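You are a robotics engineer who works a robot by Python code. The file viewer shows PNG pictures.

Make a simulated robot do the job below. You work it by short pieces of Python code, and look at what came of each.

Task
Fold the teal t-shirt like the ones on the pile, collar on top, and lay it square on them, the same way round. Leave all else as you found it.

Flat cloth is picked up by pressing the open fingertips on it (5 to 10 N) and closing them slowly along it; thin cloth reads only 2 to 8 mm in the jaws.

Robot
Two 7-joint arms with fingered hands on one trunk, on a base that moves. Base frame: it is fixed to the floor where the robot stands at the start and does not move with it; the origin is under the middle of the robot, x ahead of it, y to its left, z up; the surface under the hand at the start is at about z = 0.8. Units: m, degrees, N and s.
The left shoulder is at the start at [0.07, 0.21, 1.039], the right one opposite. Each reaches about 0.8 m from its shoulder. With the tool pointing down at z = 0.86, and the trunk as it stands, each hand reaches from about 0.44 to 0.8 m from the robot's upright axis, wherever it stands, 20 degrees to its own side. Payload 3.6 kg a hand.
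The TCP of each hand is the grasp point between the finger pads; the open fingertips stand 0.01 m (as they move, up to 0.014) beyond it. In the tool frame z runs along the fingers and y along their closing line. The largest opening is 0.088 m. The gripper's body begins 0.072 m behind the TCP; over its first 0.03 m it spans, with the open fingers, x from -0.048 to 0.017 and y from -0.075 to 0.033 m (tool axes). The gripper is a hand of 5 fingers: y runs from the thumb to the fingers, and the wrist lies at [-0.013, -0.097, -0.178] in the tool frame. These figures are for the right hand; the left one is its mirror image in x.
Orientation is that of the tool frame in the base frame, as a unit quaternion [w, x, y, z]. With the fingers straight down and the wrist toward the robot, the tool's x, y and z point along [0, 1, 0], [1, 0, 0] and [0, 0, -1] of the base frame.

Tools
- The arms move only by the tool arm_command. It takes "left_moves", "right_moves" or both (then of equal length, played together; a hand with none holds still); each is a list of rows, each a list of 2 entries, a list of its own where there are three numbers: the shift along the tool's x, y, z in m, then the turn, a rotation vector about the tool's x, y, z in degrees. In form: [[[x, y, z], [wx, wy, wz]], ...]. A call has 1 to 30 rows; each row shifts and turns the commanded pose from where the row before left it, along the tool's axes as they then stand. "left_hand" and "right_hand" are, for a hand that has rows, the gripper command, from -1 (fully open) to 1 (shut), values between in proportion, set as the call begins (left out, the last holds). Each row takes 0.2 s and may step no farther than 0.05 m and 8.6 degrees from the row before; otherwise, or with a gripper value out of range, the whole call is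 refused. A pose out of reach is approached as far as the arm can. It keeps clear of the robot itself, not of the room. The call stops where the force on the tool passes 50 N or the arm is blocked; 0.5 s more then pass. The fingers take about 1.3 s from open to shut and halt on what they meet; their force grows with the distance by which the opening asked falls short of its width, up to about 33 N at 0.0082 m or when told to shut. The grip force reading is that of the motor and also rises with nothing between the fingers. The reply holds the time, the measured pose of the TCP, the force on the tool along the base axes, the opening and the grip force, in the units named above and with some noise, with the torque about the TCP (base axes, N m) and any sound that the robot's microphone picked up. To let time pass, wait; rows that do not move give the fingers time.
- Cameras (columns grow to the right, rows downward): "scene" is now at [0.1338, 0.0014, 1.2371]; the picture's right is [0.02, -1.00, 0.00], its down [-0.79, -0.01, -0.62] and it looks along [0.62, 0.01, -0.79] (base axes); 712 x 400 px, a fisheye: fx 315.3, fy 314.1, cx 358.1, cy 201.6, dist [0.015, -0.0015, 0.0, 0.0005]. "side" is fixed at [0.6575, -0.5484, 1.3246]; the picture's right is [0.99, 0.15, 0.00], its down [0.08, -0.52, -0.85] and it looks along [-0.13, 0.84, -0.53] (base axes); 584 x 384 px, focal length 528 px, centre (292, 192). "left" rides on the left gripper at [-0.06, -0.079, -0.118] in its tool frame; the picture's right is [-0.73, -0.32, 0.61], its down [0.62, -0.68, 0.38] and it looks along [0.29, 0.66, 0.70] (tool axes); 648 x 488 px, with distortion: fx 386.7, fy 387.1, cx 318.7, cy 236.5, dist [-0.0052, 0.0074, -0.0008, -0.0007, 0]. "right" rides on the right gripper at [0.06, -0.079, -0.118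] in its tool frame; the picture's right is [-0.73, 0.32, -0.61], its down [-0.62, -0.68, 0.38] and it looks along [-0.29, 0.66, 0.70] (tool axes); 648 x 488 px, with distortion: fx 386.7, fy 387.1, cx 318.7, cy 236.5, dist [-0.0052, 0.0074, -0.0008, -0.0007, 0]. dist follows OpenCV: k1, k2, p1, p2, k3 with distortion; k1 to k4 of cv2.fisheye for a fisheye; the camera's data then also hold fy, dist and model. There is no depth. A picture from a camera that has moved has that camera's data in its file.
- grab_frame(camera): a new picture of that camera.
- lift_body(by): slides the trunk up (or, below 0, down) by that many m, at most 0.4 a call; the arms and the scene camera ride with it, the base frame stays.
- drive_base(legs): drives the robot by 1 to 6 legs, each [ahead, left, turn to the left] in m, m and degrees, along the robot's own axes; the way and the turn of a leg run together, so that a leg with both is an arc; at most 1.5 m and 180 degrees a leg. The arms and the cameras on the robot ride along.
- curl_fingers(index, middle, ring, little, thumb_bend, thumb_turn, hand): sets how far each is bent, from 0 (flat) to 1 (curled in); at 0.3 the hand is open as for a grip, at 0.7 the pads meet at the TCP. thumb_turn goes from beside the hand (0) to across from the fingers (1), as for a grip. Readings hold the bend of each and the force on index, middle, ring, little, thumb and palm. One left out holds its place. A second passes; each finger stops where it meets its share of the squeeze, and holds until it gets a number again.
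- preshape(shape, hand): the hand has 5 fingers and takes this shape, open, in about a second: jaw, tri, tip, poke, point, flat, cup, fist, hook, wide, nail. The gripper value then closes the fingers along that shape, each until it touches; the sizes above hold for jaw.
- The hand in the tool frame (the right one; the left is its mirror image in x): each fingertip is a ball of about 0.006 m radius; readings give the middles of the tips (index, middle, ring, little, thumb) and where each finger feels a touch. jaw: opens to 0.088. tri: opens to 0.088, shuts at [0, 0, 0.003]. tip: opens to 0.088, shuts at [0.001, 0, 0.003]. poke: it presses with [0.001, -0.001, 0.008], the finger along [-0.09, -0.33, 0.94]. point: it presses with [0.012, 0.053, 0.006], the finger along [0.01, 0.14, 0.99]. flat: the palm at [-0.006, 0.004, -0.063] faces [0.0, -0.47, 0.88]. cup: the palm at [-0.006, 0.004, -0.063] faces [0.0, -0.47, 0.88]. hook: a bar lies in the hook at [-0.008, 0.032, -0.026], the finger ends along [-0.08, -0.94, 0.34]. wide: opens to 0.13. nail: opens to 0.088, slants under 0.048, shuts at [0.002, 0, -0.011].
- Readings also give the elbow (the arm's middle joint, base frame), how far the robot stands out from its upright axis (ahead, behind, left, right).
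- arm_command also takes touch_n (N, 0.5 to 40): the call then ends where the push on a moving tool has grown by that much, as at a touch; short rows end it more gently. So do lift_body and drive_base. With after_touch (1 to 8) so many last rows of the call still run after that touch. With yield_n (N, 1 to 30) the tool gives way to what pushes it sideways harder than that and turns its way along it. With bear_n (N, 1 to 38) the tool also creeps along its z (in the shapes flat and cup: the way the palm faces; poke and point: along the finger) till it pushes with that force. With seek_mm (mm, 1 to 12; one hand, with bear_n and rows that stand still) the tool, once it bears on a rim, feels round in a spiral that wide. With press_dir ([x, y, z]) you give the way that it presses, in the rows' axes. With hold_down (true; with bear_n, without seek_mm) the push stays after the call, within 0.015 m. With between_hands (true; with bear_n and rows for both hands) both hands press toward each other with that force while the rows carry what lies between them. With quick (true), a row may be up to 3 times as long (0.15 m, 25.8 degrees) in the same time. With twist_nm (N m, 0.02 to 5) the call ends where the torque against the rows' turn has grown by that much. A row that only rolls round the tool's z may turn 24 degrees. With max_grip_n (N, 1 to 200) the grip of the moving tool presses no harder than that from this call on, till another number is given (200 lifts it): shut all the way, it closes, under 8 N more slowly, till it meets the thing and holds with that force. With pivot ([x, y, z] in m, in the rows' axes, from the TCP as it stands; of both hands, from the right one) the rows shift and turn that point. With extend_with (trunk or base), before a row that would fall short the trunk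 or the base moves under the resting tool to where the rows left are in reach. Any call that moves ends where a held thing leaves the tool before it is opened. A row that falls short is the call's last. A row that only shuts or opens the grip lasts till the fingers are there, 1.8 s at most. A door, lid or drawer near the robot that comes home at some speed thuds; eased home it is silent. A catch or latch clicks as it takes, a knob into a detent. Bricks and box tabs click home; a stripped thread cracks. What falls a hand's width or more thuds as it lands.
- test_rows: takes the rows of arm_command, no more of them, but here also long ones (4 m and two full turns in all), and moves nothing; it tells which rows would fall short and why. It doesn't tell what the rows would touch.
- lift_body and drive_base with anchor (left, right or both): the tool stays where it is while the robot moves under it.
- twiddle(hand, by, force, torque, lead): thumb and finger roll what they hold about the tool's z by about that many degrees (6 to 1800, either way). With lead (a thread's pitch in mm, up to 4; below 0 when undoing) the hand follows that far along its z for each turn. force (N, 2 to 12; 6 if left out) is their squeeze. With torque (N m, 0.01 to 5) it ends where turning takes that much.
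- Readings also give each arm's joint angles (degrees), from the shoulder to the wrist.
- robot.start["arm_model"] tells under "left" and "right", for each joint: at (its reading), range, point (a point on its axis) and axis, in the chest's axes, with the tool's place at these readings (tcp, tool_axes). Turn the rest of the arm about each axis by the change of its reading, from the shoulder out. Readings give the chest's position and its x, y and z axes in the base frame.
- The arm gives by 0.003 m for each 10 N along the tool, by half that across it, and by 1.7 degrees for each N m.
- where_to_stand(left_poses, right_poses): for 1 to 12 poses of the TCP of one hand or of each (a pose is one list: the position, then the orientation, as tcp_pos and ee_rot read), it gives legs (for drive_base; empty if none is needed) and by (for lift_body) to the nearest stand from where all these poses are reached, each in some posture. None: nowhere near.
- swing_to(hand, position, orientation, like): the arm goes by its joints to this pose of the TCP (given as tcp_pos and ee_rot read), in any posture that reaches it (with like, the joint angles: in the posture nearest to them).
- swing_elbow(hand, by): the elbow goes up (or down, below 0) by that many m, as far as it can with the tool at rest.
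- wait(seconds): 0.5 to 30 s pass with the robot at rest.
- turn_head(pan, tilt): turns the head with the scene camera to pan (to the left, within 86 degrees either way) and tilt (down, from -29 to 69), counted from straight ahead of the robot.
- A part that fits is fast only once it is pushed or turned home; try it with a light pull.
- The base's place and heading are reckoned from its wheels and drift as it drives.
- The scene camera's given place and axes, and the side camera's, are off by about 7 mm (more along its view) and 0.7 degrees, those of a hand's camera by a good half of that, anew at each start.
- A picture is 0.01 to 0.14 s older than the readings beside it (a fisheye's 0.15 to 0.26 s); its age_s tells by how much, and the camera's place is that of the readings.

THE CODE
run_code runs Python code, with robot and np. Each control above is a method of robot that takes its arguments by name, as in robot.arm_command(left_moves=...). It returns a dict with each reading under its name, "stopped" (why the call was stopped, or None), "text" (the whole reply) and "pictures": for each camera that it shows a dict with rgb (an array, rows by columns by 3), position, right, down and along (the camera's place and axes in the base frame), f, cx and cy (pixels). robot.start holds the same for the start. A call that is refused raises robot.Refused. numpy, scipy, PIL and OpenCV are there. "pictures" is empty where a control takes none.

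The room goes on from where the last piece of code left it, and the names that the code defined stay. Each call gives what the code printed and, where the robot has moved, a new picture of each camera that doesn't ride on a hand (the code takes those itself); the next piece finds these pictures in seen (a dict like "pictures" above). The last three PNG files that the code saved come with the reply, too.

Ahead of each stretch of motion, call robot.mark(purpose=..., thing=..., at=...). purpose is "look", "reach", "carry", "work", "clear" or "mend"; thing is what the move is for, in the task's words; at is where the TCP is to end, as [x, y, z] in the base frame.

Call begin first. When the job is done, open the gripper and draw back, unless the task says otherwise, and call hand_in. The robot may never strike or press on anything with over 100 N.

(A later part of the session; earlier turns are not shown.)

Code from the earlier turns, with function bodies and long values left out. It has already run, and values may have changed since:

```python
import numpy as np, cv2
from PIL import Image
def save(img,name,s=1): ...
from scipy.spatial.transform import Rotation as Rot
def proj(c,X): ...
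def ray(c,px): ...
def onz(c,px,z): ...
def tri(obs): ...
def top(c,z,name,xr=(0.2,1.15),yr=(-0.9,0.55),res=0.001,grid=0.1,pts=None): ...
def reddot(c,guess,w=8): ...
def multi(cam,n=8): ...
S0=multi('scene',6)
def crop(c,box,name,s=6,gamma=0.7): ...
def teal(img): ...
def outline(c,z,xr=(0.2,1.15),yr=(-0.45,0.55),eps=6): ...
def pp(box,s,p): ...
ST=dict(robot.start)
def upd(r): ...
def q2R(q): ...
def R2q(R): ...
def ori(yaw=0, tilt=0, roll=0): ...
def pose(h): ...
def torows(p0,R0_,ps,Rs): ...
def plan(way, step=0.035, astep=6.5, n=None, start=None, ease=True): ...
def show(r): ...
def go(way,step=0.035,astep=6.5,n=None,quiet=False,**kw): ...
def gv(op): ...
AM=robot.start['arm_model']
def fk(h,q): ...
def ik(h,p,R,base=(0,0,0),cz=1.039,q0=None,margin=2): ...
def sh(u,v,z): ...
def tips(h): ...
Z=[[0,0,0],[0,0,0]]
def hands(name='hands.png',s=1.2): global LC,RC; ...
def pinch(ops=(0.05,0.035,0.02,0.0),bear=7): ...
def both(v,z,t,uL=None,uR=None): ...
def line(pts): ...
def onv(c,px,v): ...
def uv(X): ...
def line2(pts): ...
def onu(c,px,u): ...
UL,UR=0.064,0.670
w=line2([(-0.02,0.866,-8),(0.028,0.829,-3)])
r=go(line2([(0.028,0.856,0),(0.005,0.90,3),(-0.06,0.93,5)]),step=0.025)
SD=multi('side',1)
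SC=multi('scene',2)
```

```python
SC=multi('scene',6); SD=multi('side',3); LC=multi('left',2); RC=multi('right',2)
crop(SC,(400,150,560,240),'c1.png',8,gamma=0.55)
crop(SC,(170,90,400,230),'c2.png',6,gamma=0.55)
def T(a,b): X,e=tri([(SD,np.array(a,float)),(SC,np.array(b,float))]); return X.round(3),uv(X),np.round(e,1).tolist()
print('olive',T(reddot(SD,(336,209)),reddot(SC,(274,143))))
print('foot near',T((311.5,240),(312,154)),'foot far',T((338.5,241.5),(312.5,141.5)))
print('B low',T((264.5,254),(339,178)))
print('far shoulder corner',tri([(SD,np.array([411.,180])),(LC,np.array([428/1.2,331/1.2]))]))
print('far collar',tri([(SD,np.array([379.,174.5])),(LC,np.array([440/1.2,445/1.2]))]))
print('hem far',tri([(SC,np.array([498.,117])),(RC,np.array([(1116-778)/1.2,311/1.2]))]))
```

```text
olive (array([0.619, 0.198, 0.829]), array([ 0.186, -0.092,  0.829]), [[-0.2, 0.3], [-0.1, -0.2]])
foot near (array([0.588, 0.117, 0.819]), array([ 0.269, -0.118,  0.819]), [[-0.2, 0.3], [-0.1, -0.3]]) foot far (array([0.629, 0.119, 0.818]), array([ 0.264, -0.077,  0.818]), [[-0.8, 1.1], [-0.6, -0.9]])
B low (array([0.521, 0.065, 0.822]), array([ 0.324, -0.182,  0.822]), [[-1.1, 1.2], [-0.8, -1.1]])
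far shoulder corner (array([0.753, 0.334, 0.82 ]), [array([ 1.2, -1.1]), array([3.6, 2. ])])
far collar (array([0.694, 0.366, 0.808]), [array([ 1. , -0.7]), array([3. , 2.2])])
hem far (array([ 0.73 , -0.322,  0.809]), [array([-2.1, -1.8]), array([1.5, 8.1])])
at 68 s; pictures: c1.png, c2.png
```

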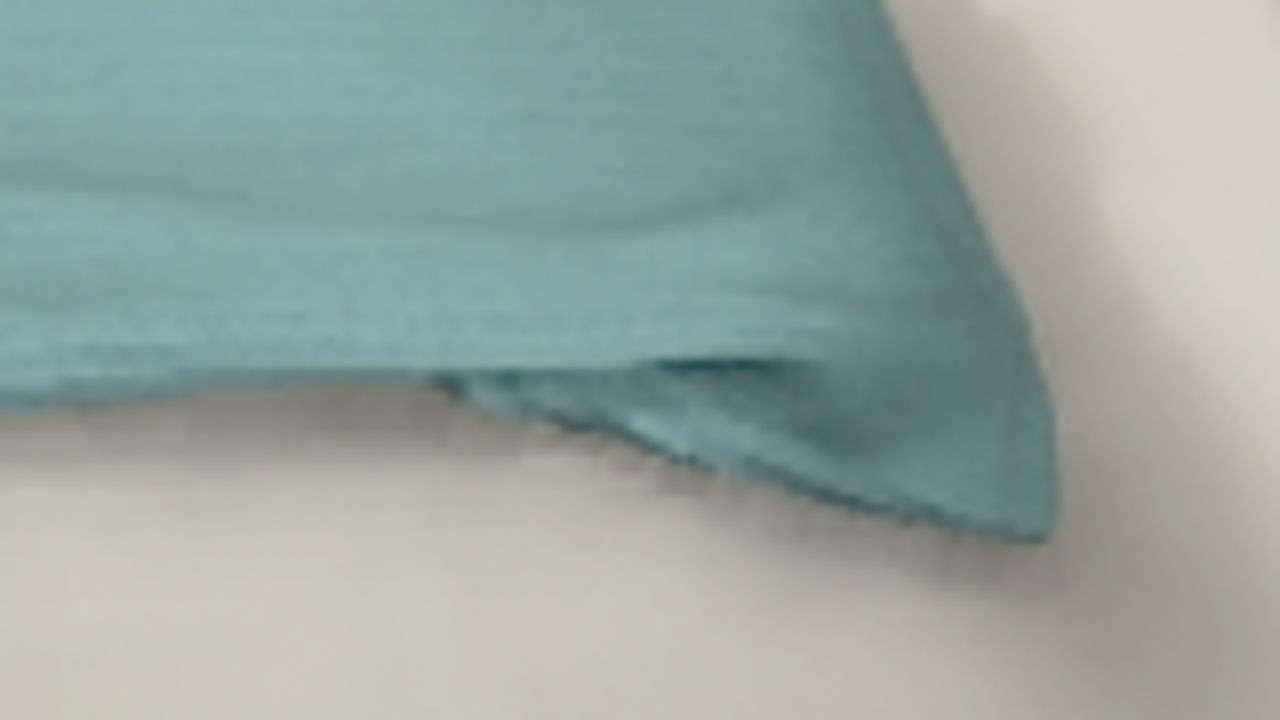

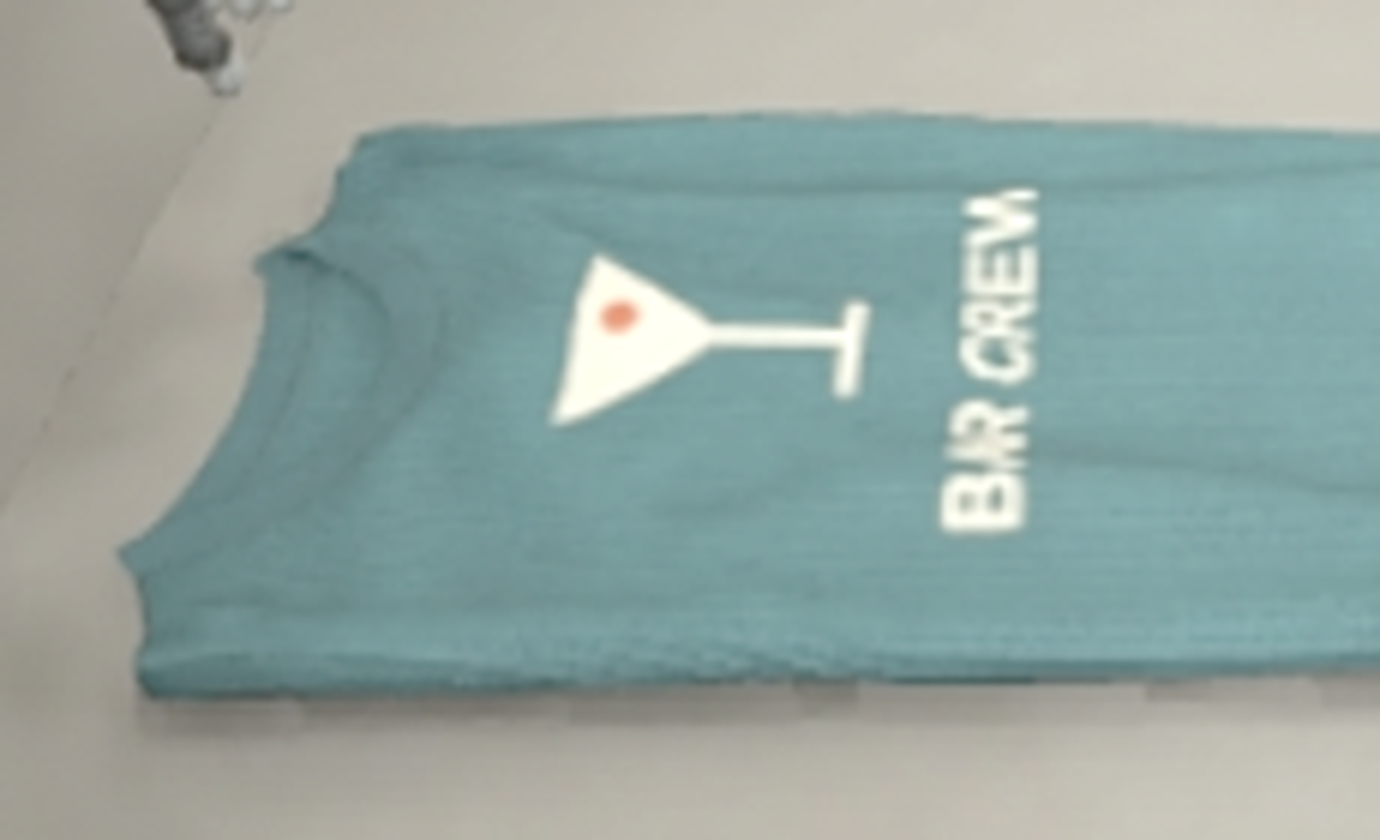

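```python
YM=0.013
PL=np.array([0.528,YM+0.004,0.815]); PR=np.array([0.688,YM-0.003,0.815])
def marg(h,q):
    rg=np.array(AM[h]['range']); return np.min(np.minimum(q-rg[:,0],rg[:,1]-q))
QL=np.array(ST['left_joint angles']); QR=np.array(ST['right_joint angles'])
def ikm(h,p,R,base,cz,q0,margin=10): return ik(h,p,R,base,cz,q0,margin)
res=[]
for cz in(1.04,1.16):
  for hd in(15,30,45):
    for bx in(0.08,0.14):
      for by in(-0.2,-0.3,-0.4):
        a=ikm('left',PL,ori(88-12),(bx,by,hd),cz,QL); b=ikm('right',PR,ori(88+12),(bx,by,hd),cz,QR)
        if a[1]+b[1]<1: print(cz,hd,bx,by,a[0],b[0])
print(robot.where_to_stand(left_poses=[list(PL)+R2q(ori(76))],right_poses=[list(PR)+R2q(ori(100))])['text'])
```

```text
1.04 30 0.08 -0.2 [ 121.  -13. -133.   90.   99.  -71.  137.] [ 87.  31. -95.  63. 118. -56. -48.]
1.04 30 0.08 -0.3 [ 117.    1. -135.   92.   89.  -71.  131.] [ 82.   4. -77.  25. 106. -66. -57.]
1.04 30 0.14 -0.2 [ 125.   -9. -131.  105.   96.  -71.  148.] [ 87.  37. -95.  82. 108. -51. -33.]
1.04 30 0.14 -0.3 [ 122.    7. -136.  108.   85.  -71.  140.] [ 82.  17. -84.  59. 102. -57. -35.]
1.04 45 0.14 -0.3 [ 117.   -9. -128.   93.   86.  -71.  130.] [ 89.  44. -97.  80. 106. -48. -25.]
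1.04 45 0.14 -0.4 [ 111.    4. -127.   88.   77.  -71.  117.] [ 84.  23. -88.  52. 105. -54. -32.]
1.16 30 0.14 -0.2 [ 104.  -12. -137.   98.   81.  -71.  156.] [  76.   33. -100.   73.  109.  -40.  -43.]
1.16 30 0.14 -0.3 [ 102.    6. -137.  100.   69.  -71.  147.] [ 72.  11. -88.  46. 105. -48. -47.]
1.16 45 0.14 -0.3 [  98.  -11. -132.   85.   71.  -71.  136.] [ 76.  39. -99.  71. 107. -37. -35.]
1.16 45 0.14 -0.4 [  91.    4. -125.   79.   61.  -71.  121.] [ 72.  15. -87.  37. 108. -46. -47.]
legs: [[0.225, 0.0, 0.0]]
by: 0.0
at 68 s; pictures: scene, side
```

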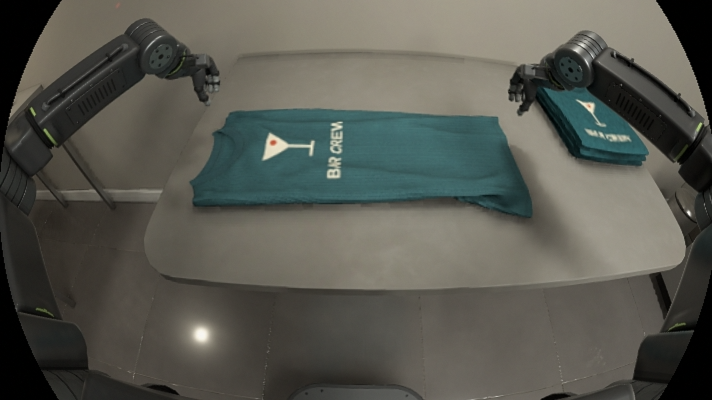

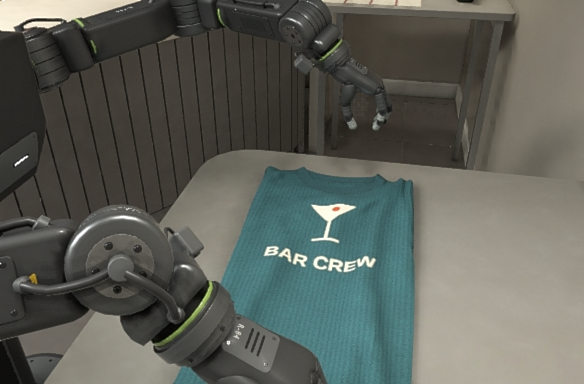

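```python
def ony(c,px,y):
    d=ray(c,px); return (c['position']+d*(y-c['position'][1])/d[1]).round(3)
crop(SD,(0,0,160,384),'c1.png',3,gamma=0.45)
for px in[(44,165),(25,190),(0,203),(14,275),(30,360),(30,60)]:
    print(px,[ony(SD,px,y) for y in(0.0,0.055,0.12,0.2)])
print('table edge',[onz(SC,p,0.80).round(3) for p in[(200,283),(350,288),(500,288),(600,280),(655,272),(683,250),(670,205)]])
```

```text
(44, 165) [array([0.247, 0.   , 0.991]), array([0.206, 0.055, 0.957]), array([0.157, 0.12 , 0.918]), array([0.097, 0.2  , 0.869])]
(25, 190) [array([0.208, 0.   , 0.949]), array([0.163, 0.055, 0.911]), array([0.11 , 0.12 , 0.866]), array([0.044, 0.2  , 0.812])]
(0, 203) [array([0.163, 0.   , 0.923]), array([0.113, 0.055, 0.883]), array([0.055, 0.12 , 0.835]), array([-0.018,  0.2  ,  0.777])]
(14, 275) [array([0.144, 0.   , 0.79 ]), array([0.092, 0.055, 0.736]), array([0.031, 0.12 , 0.673]), array([-0.044,  0.2  ,  0.595])]
(30, 360) [array([0.115, 0.   , 0.593]), array([0.06 , 0.055, 0.52 ]), array([-0.004,  0.12 ,  0.433]), array([-0.083,  0.2  ,  0.327])]
(30, 60) [array([0.267, 0.   , 1.131]), array([0.228, 0.055, 1.112]), array([0.182, 0.12 , 1.089]), array([0.125, 0.2  , 1.061])]
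table edge [array([0.325, 0.293, 0.8  ]), array([0.317, 0.051, 0.8  ]), array([ 0.297, -0.182,  0.8  ]), array([ 0.279, -0.394,  0.8  ]), array([ 0.267, -0.567,  0.8  ]), array([ 0.299, -0.723,  0.8  ]), array([ 0.43 , -0.779,  0.8  ])]
at 68 s; pictures: c1.png
```

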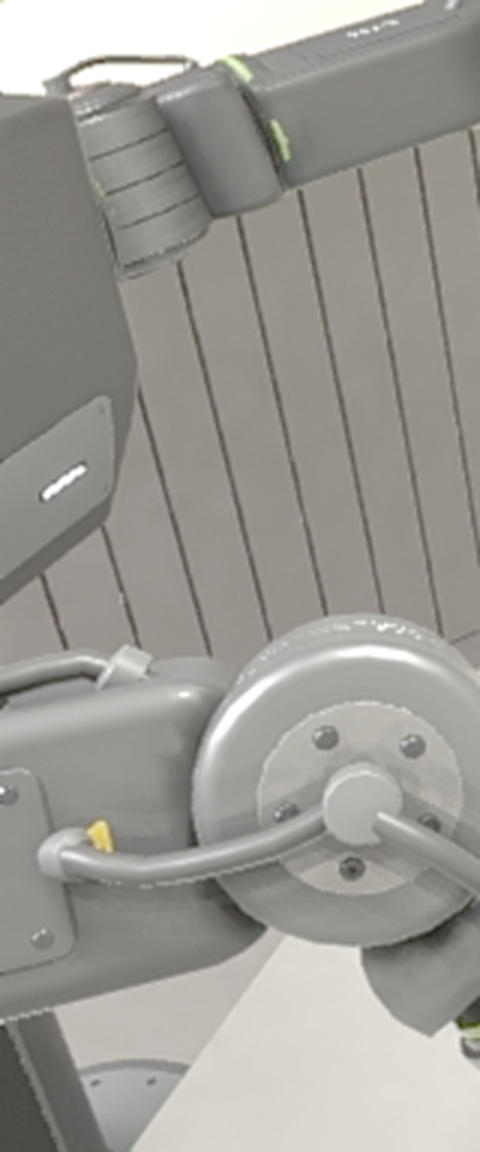

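```python
def chain(h,poses,base,cz,q0,margin=8):
    out=[];q=q0
    for p,R in poses:
        q,e1,e2=ik(h,p,R,base,cz,q,margin); out.append((q.astype(int).tolist(),float(e1),float(e2)))
    return out
up=np.array([0,0,1.])
for cz,base in[(1.14,(0.17,-0.36,50)),(1.14,(0.17,-0.42,55)),(1.14,(0.18,-0.38,42)),(1.2,(0.18,-0.38,50))]:
    print(cz,base)
    for h,Pp,yw,q0 in(('left',PL,76,QL),('right',PR,100,QR)):
        for o in chain(h,[(Pp,ori(yw)),(Pp+up*0.15,ori(yw,5)),(Pp+up*0.3,ori(yw,25)),(Pp+up*0.40,ori(yw,35))],base,cz,q0): print('  ',h,o)
print('pile')
for cz,base in[(1.14,(0.16,-0.6,-3)),(1.22,(0.16,-0.6,-3))]:
    print(cz,base)
    for h,s,q0 in(('left',1,QL),('right',-1,QR)):
        for o in chain(h,[(np.array([x,-0.635+0.08*s,z]),ori(-3-12*s,t)) for x,z,t in[(0.96,1.22,40),(0.8,1.07,35),(0.68,0.95,30),(0.59,0.89,25)]],base,cz,q0): print('  ',h,o)
```

```text
1.14 (0.17, -0.36, 50)
   left ([97, -3, -126, 88, 64, -73, 128], 0.0, 0.0)
   left ([122, -3, -125, 97, 82, -73, 124], 0.0, 0.0)
   left ([148, -12, -129, 99, 91, -73, 122], 0.0, 0.0)
   left ([161, -13, -131, 95, 95, -73, 113], 0.0, 0.0)
   right ([77, 39, -97, 73, 99, -37, -23], 0.0, 0.0)
   right ([91, 46, -92, 84, 102, -47, -16], 0.0, 0.0)
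   right ([96, 53, -81, 89, 110, -43, -19], 0.0, 0.0)
   right ([100, 52, -75, 86, 115, -44, -19], 0.0, 0.0)
1.14 (0.17, -0.42, 55)
   left ([89, -1, -117, 77, 57, -73, 112], 0.0, 0.0)
   left ([115, -2, -121, 87, 76, -73, 112], 0.0, 0.0)
   left ([140, -8, -127, 91, 82, -73, 115], 0.0, 0.0)
   left ([151, -10, -128, 88, 85, -73, 109], 0.0, 0.0)
   right ([77, 35, -97, 63, 103, -38, -26], 0.0, 0.0)
   right ([90, 42, -92, 75, 102, -48, -17], 0.0, 0.0)
   right ([96, 50, -81, 82, 109, -43, -18], 0.0, 0.0)
   right ([101, 50, -76, 79, 113, -44, -19], 0.0, 0.0)
1.14 (0.18, -0.38, 42)
   left ([99, 10, -130, 97, 62, -73, 133], 0.0, 0.0)
   left ([125, 8, -131, 106, 80, -73, 128], 0.0, 0.0)
   left ([151, -2, -136, 108, 89, -73, 126], 0.0, 0.0)
   left ([162, -4, -137, 104, 92, -73, 116], 4.0, 1.0)
   right ([74, 21, -89, 58, 97, -44, -29], 0.0, 0.0)
   right ([86, 28, -84, 71, 99, -52, -20], 0.0, 0.0)
   right ([90, 35, -73, 78, 105, -47, -20], 0.0, 0.0)
   right ([95, 34, -67, 75, 109, -47, -20], 0.0, 0.0)
1.2 (0.18, -0.38, 50)
   left ([85, 1, -124, 82, 53, -73, 125], 0.0, 0.0)
   left ([113, -1, -128, 97, 72, -73, 128], 0.0, 0.0)
   left ([141, -11, -132, 103, 82, -73, 131], 0.0, 0.0)
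   left ([155, -12, -132, 102, 87, -73, 124], 0.0, 0.0)
   right ([72, 31, -98, 62, 103, -33, -29], 0.0, 0.0)
   right ([86, 41, -96, 80, 100, -40, -17], 0.0, 0.0)
   right ([91, 51, -85, 90, 108, -35, -19], 0.0, 0.0)
   right ([95, 52, -79, 90, 113, -36, -20], 0.0, 0.0)
pile
1.14 (0.16, -0.6, -3)
   left ([107, 16, -94, 48, 62, -32, 41], 0.0, 0.0)
   left ([95, 40, -93, 108, 25, -57, 79], 0.0, 0.0)
   left ([82, 45, -100, 130, 7, -73, 91], 0.0, 0.0)
   left ([108, 27, -139, 136, 9, -73, 128], 20.5, 5.1)
   right ([108, 12, -98, 42, 67, -30, 39], 0.0, 0.0)
   right ([101, 39, -101, 106, 26, -53, 83], 0.0, 0.0)
   right ([89, 47, -107, 129, 8, -69, 95], 0.0, 0.0)
   right ([105, 33, -139, 136, 4, -73, 124], 22.3, 2.7)
1.22 (0.16, -0.6, -3)
   left ([98, 20, -91, 57, 43, -31, 55], 0.0, 0.0)
   left ([80, 40, -89, 107, 11, -56, 81], 0.0, 0.0)
   left ([65, 44, -96, 123, -7, -69, 91], 0.0, 0.0)
   left ([32, 43, -78, 130, -20, -73, 77], 0.0, 0.0)
   right ([100, 16, -96, 52, 46, -28, 56], 0.0, 0.0)
   right ([83, 40, -93, 105, 12, -54, 83], 0.0, 0.0)
   right ([68, 46, -99, 122, -7, -66, 93], 0.0, 0.0)
   right ([52, 48, -99, 130, -17, -73, 92], 0.0, 0.0)
at 68 s; pictures: none, as the robot has not moved
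```

```python
robot.mark(purpose='reach',thing='teal t-shirt',at=[0.528,0.017,0.815])
r=upd(robot.lift_body(by=0.16)); show(r)
SC2=multi('scene',2); print(proj(SC2,[[0.6575,-0.5484,1.3246],[0.6575,-0.5484,1.2],[0.66,-0.6,1.36]]))
save(SC2['rgb'],'c1.png',2); hands()
```

```text
stopped: None t 70.2
left [0.6609, 0.3183, 1.0908] F [-0.4, 0.1, -0.6] open 0.0293 grip 0.1 ff [0.0, 0.0, 0.1, 0.0, 0.0, 0.0] J [104.2, 55.2, -99.3, 87.8, 72.9, -57.9, 38.9]
right [0.6172, -0.2859, 1.0876] F [-0.4, 0.9, 0.1] open 0.0289 grip 0.1 ff [0.0, 0.0, 0.0, 0.1, 0.1, 0.1] J [108.7, 55.9, -105.8, 90.2, 73.9, -55.4, 41.4]
base [0.0022, 0.0547, -3.7] chest [0.0049, 0.0546, 1.1992]
[[636.446  14.184]
 [616.398  62.401]
 [654.862   6.051]]
at 70 s; pictures: scene, side, c1.png, hands.png
```

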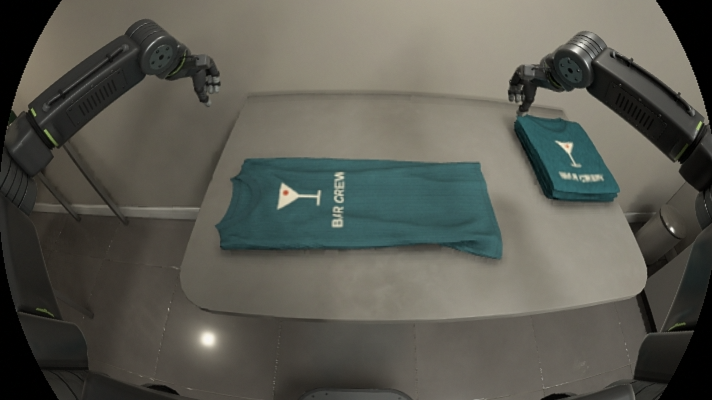

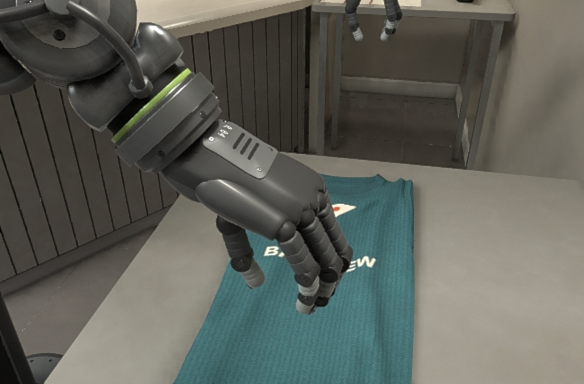

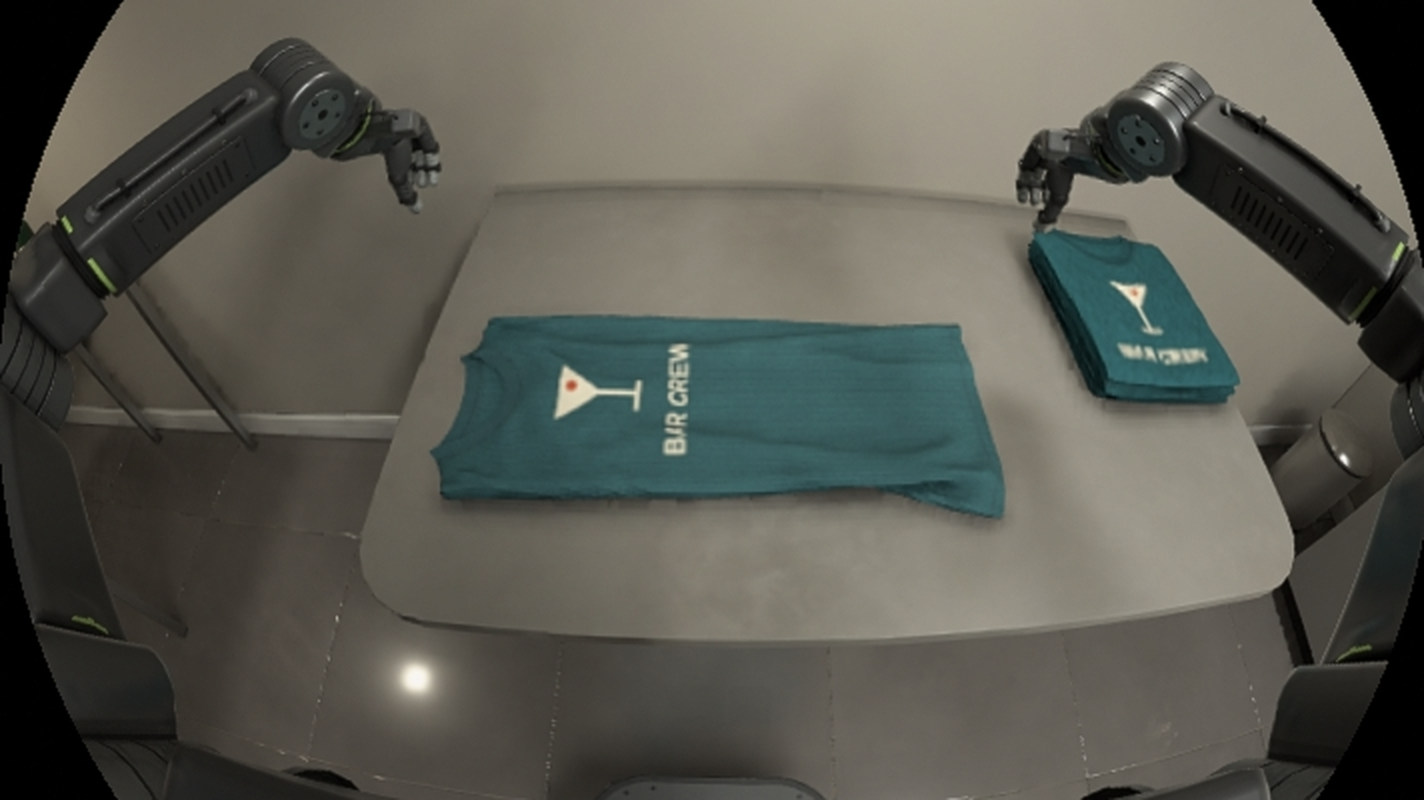

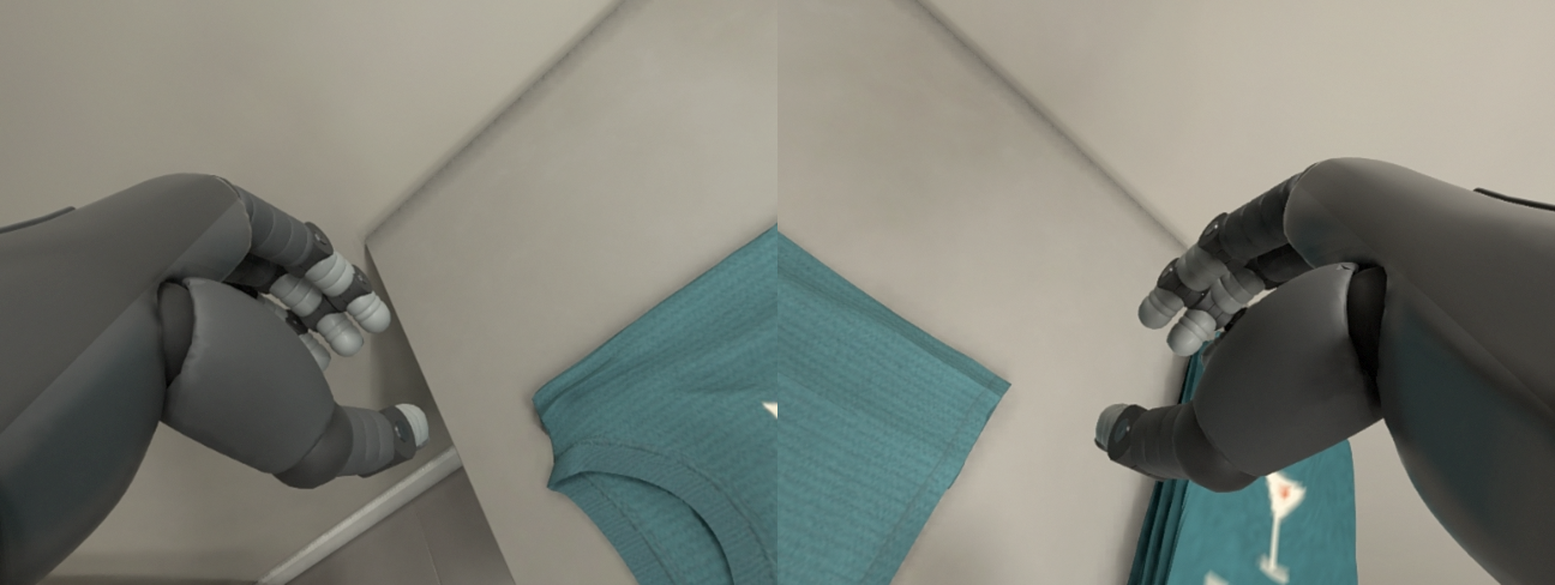

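```python
crop(SC2,(500,100,640,215),'c1.png',8,gamma=0.7)
o=[(S0,reddot(S0,(594,114),3)),(SC2,reddot(SC2,(567,146),3))]; print('pile olive',o[0][1],o[1][1],tri(o))
def leg(x,y,hd):
    bx,by,bh=ST['robot x, y, heading']; th=np.radians(hd-bh); d=Rot.from_euler('z',-(np.radians(bh)+th/2)).apply([x-bx,y-by,0])[:2]
    d=d/np.sinc(th/2/np.pi); return [float(d[0]),float(d[1]),float(hd-bh)]
print(leg(0.17,-0.37,50))
r=upd(robot.drive_base(legs=[leg(0.17,-0.37,50)])); show(r); print(r['stands out'])
SC3=multi('scene',3); top(SC3,0.815,'t_scene.png'); save(SC3['rgb'],'c2.png',2)
```

```text
pile olive [593.687 114.167] [566.775 145.891] (array([ 0.759, -0.638,  0.848]), [array([-0.3, -0.3]), array([0.3, 0.2])])
[-0.013154069662385989, -0.4736169376040655, 53.7]
stopped: None t 73.5
left [0.3566, 0.3211, 1.0929] F [-0.7, -0.2, -0.3] open 0.0293 grip 0.0 ff [0.0, 0.1, 0.0, 0.0, 0.0, 0.0] J [104.3, 55.3, -99.3, 88.0, 72.9, -57.9, 38.9]
right [0.8098, -0.0784, 1.0892] F [-0.5, 0.7, 0.3] open 0.0289 grip 0.1 ff [0.1, 0.0, 0.0, 0.0, 0.0, 0.0] J [108.8, 55.9, -105.7, 90.4, 73.8, -55.5, 41.6]
base [0.1652, -0.3577, 49.4] chest [0.1707, -0.3599, 1.1986]
[0.689, 0.267, 0.514, 0.52]
at 73 s; pictures: scene, side, c1.png, t_scene.png, c2.png
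```

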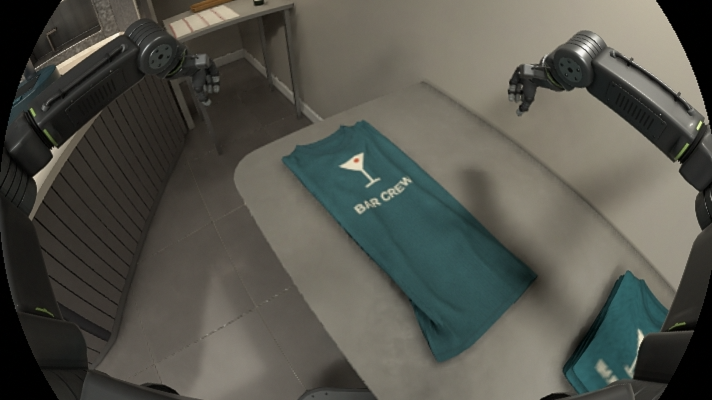

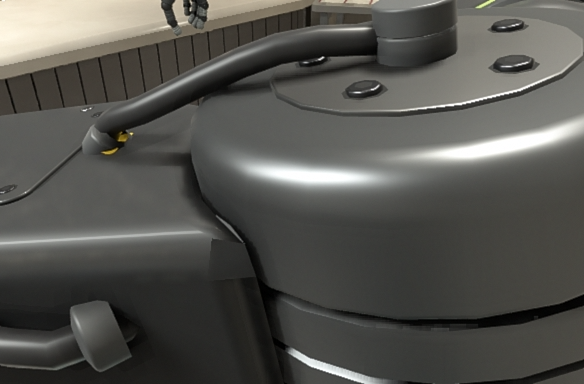

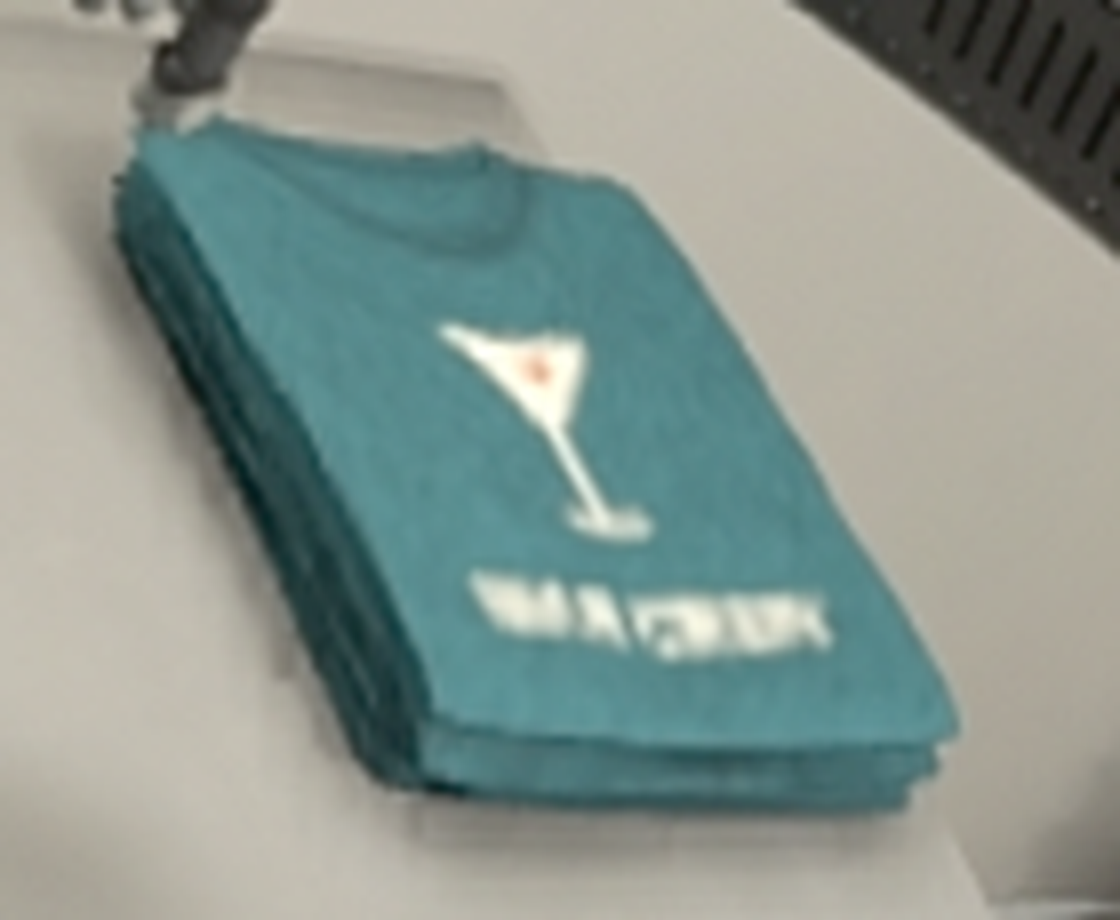

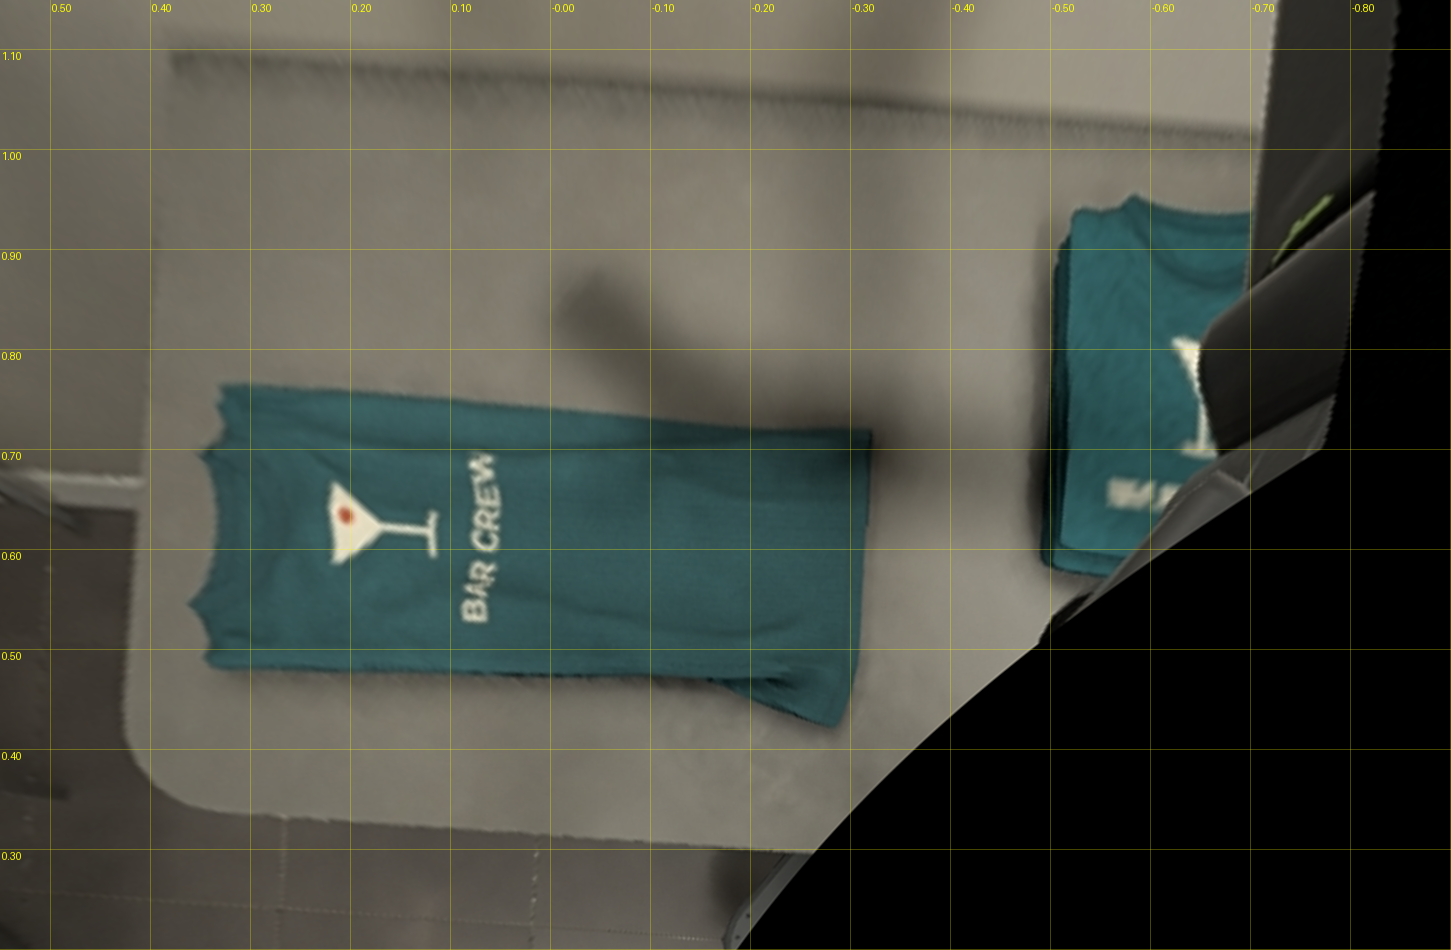

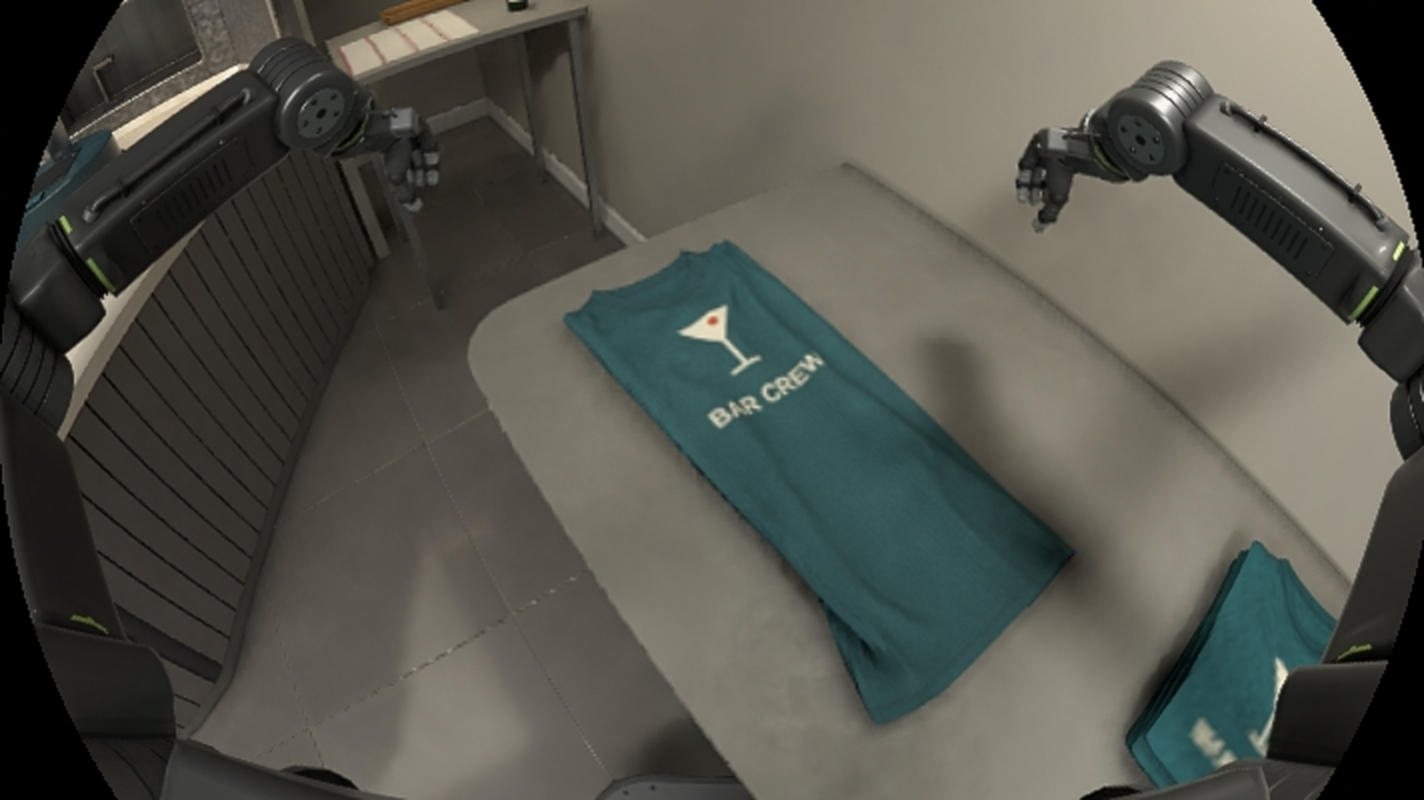

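```python
AX=87.5; SP=18
PL=np.array([0.530,0.0135,0.0]); PR=np.array([0.688,0.0065,0.0])
def at(P_,z): return np.array([P_[0],P_[1],z])
w={'left':[(at(PL,0.92)+[-0.025,0.035,0],ori(AX-SP-3)),(at(PL,0.865),ori(AX-SP))],'right':[(at(PR,0.92)+[0.02,-0.01,0],ori(AX+SP-8)),(at(PR,0.865),ori(AX+SP))]}
w2={'left':w['left']+[(at(PL,0.812),ori(AX-SP)),(at(PL,1.0),ori(AX-SP,5)),(at(PL,1.2),ori(AX-SP,30))],'right':w['right']+[(at(PR,0.812),ori(AX+SP)),(at(PR,1.0),ori(AX+SP,5)),(at(PR,1.2),ori(AX+SP,30))]}
pl=plan(w2,0.045,8); print(len(pl['left_moves']))
print(robot.test_rows(**pl)['text'])
```

```text
23
every row is in reach
left fingertips at the last pose, as now bent (base frame): [[0.541, 0.03, 1.206], [0.528, 0.035, 1.205], [0.514, 0.038, 1.209], [0.501, 0.039, 1.218], [0.524, -0.002, 1.186]]
right fingertips at the last pose, as now bent (base frame): [[0.679, 0.024, 1.207], [0.693, 0.028, 1.207], [0.706, 0.03, 1.21], [0.719, 0.03, 1.22], [0.693, -0.009, 1.187]]
at 73 s; pictures: scene, side
```

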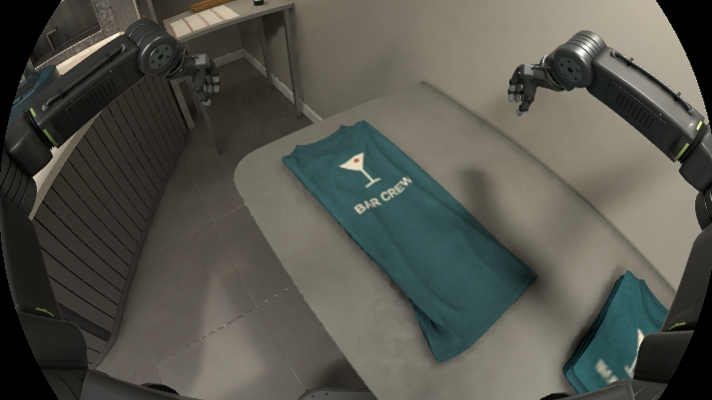

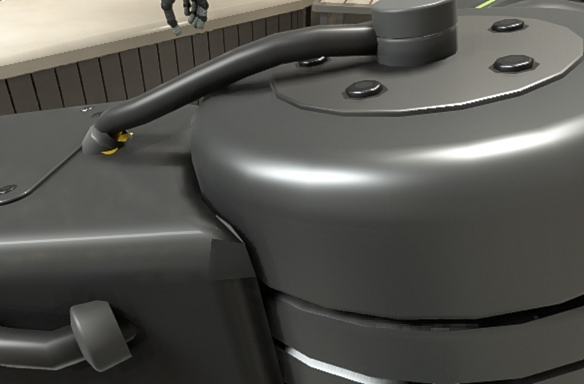

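```python
robot.mark(purpose='reach',thing='teal t-shirt',at=[float(x) for x in at(PL,0.815)])
r=go(w,step=0.038,left_hand=gv(0.066),right_hand=gv(0.066)); hands()
top(LC,0.815,'a.png',xr=(0.42,0.82),yr=(-0.15,0.2),res=0.0005,grid=0.05,pts=tips('left'))
top(RC,0.815,'b.png',xr=(0.42,0.82),yr=(-0.15,0.2),res=0.0005,grid=0.05,pts=tips('right'))
Image.fromarray(np.hstack([np.array(Image.open('a.png')),np.array(Image.open('b.png'))])).save('ab.png')
hands(); SC=multi('scene',1); save(SC['rgb'],'c1.png',2)
```

```text
stopped: None t 77.5
left [0.5299, 0.0137, 0.864] F [-0.4, -0.4, 0.1] open 0.065 grip 0.1 ff [0.0, 0.0, 0.1, 0.0, 0.0, 0.0] J [91.7, 2.4, -121.2, 90.0, 55.1, -74.7, 121.8]
right [0.6873, 0.0054, 0.8673] F [-0.3, -0.4, 0.9] open 0.0658 grip 0.2 ff [0.0, 0.0, 0.0, 0.0, 0.0, 0.0] J [76.4, 36.9, -96.2, 69.4, 105.6, -39.9, -34.5]
base [0.1652, -0.3577, 49.4] chest [0.1725, -0.3592, 1.1994]
at 78 s; pictures: scene, side, ab.png, hands.png, c1.png
```

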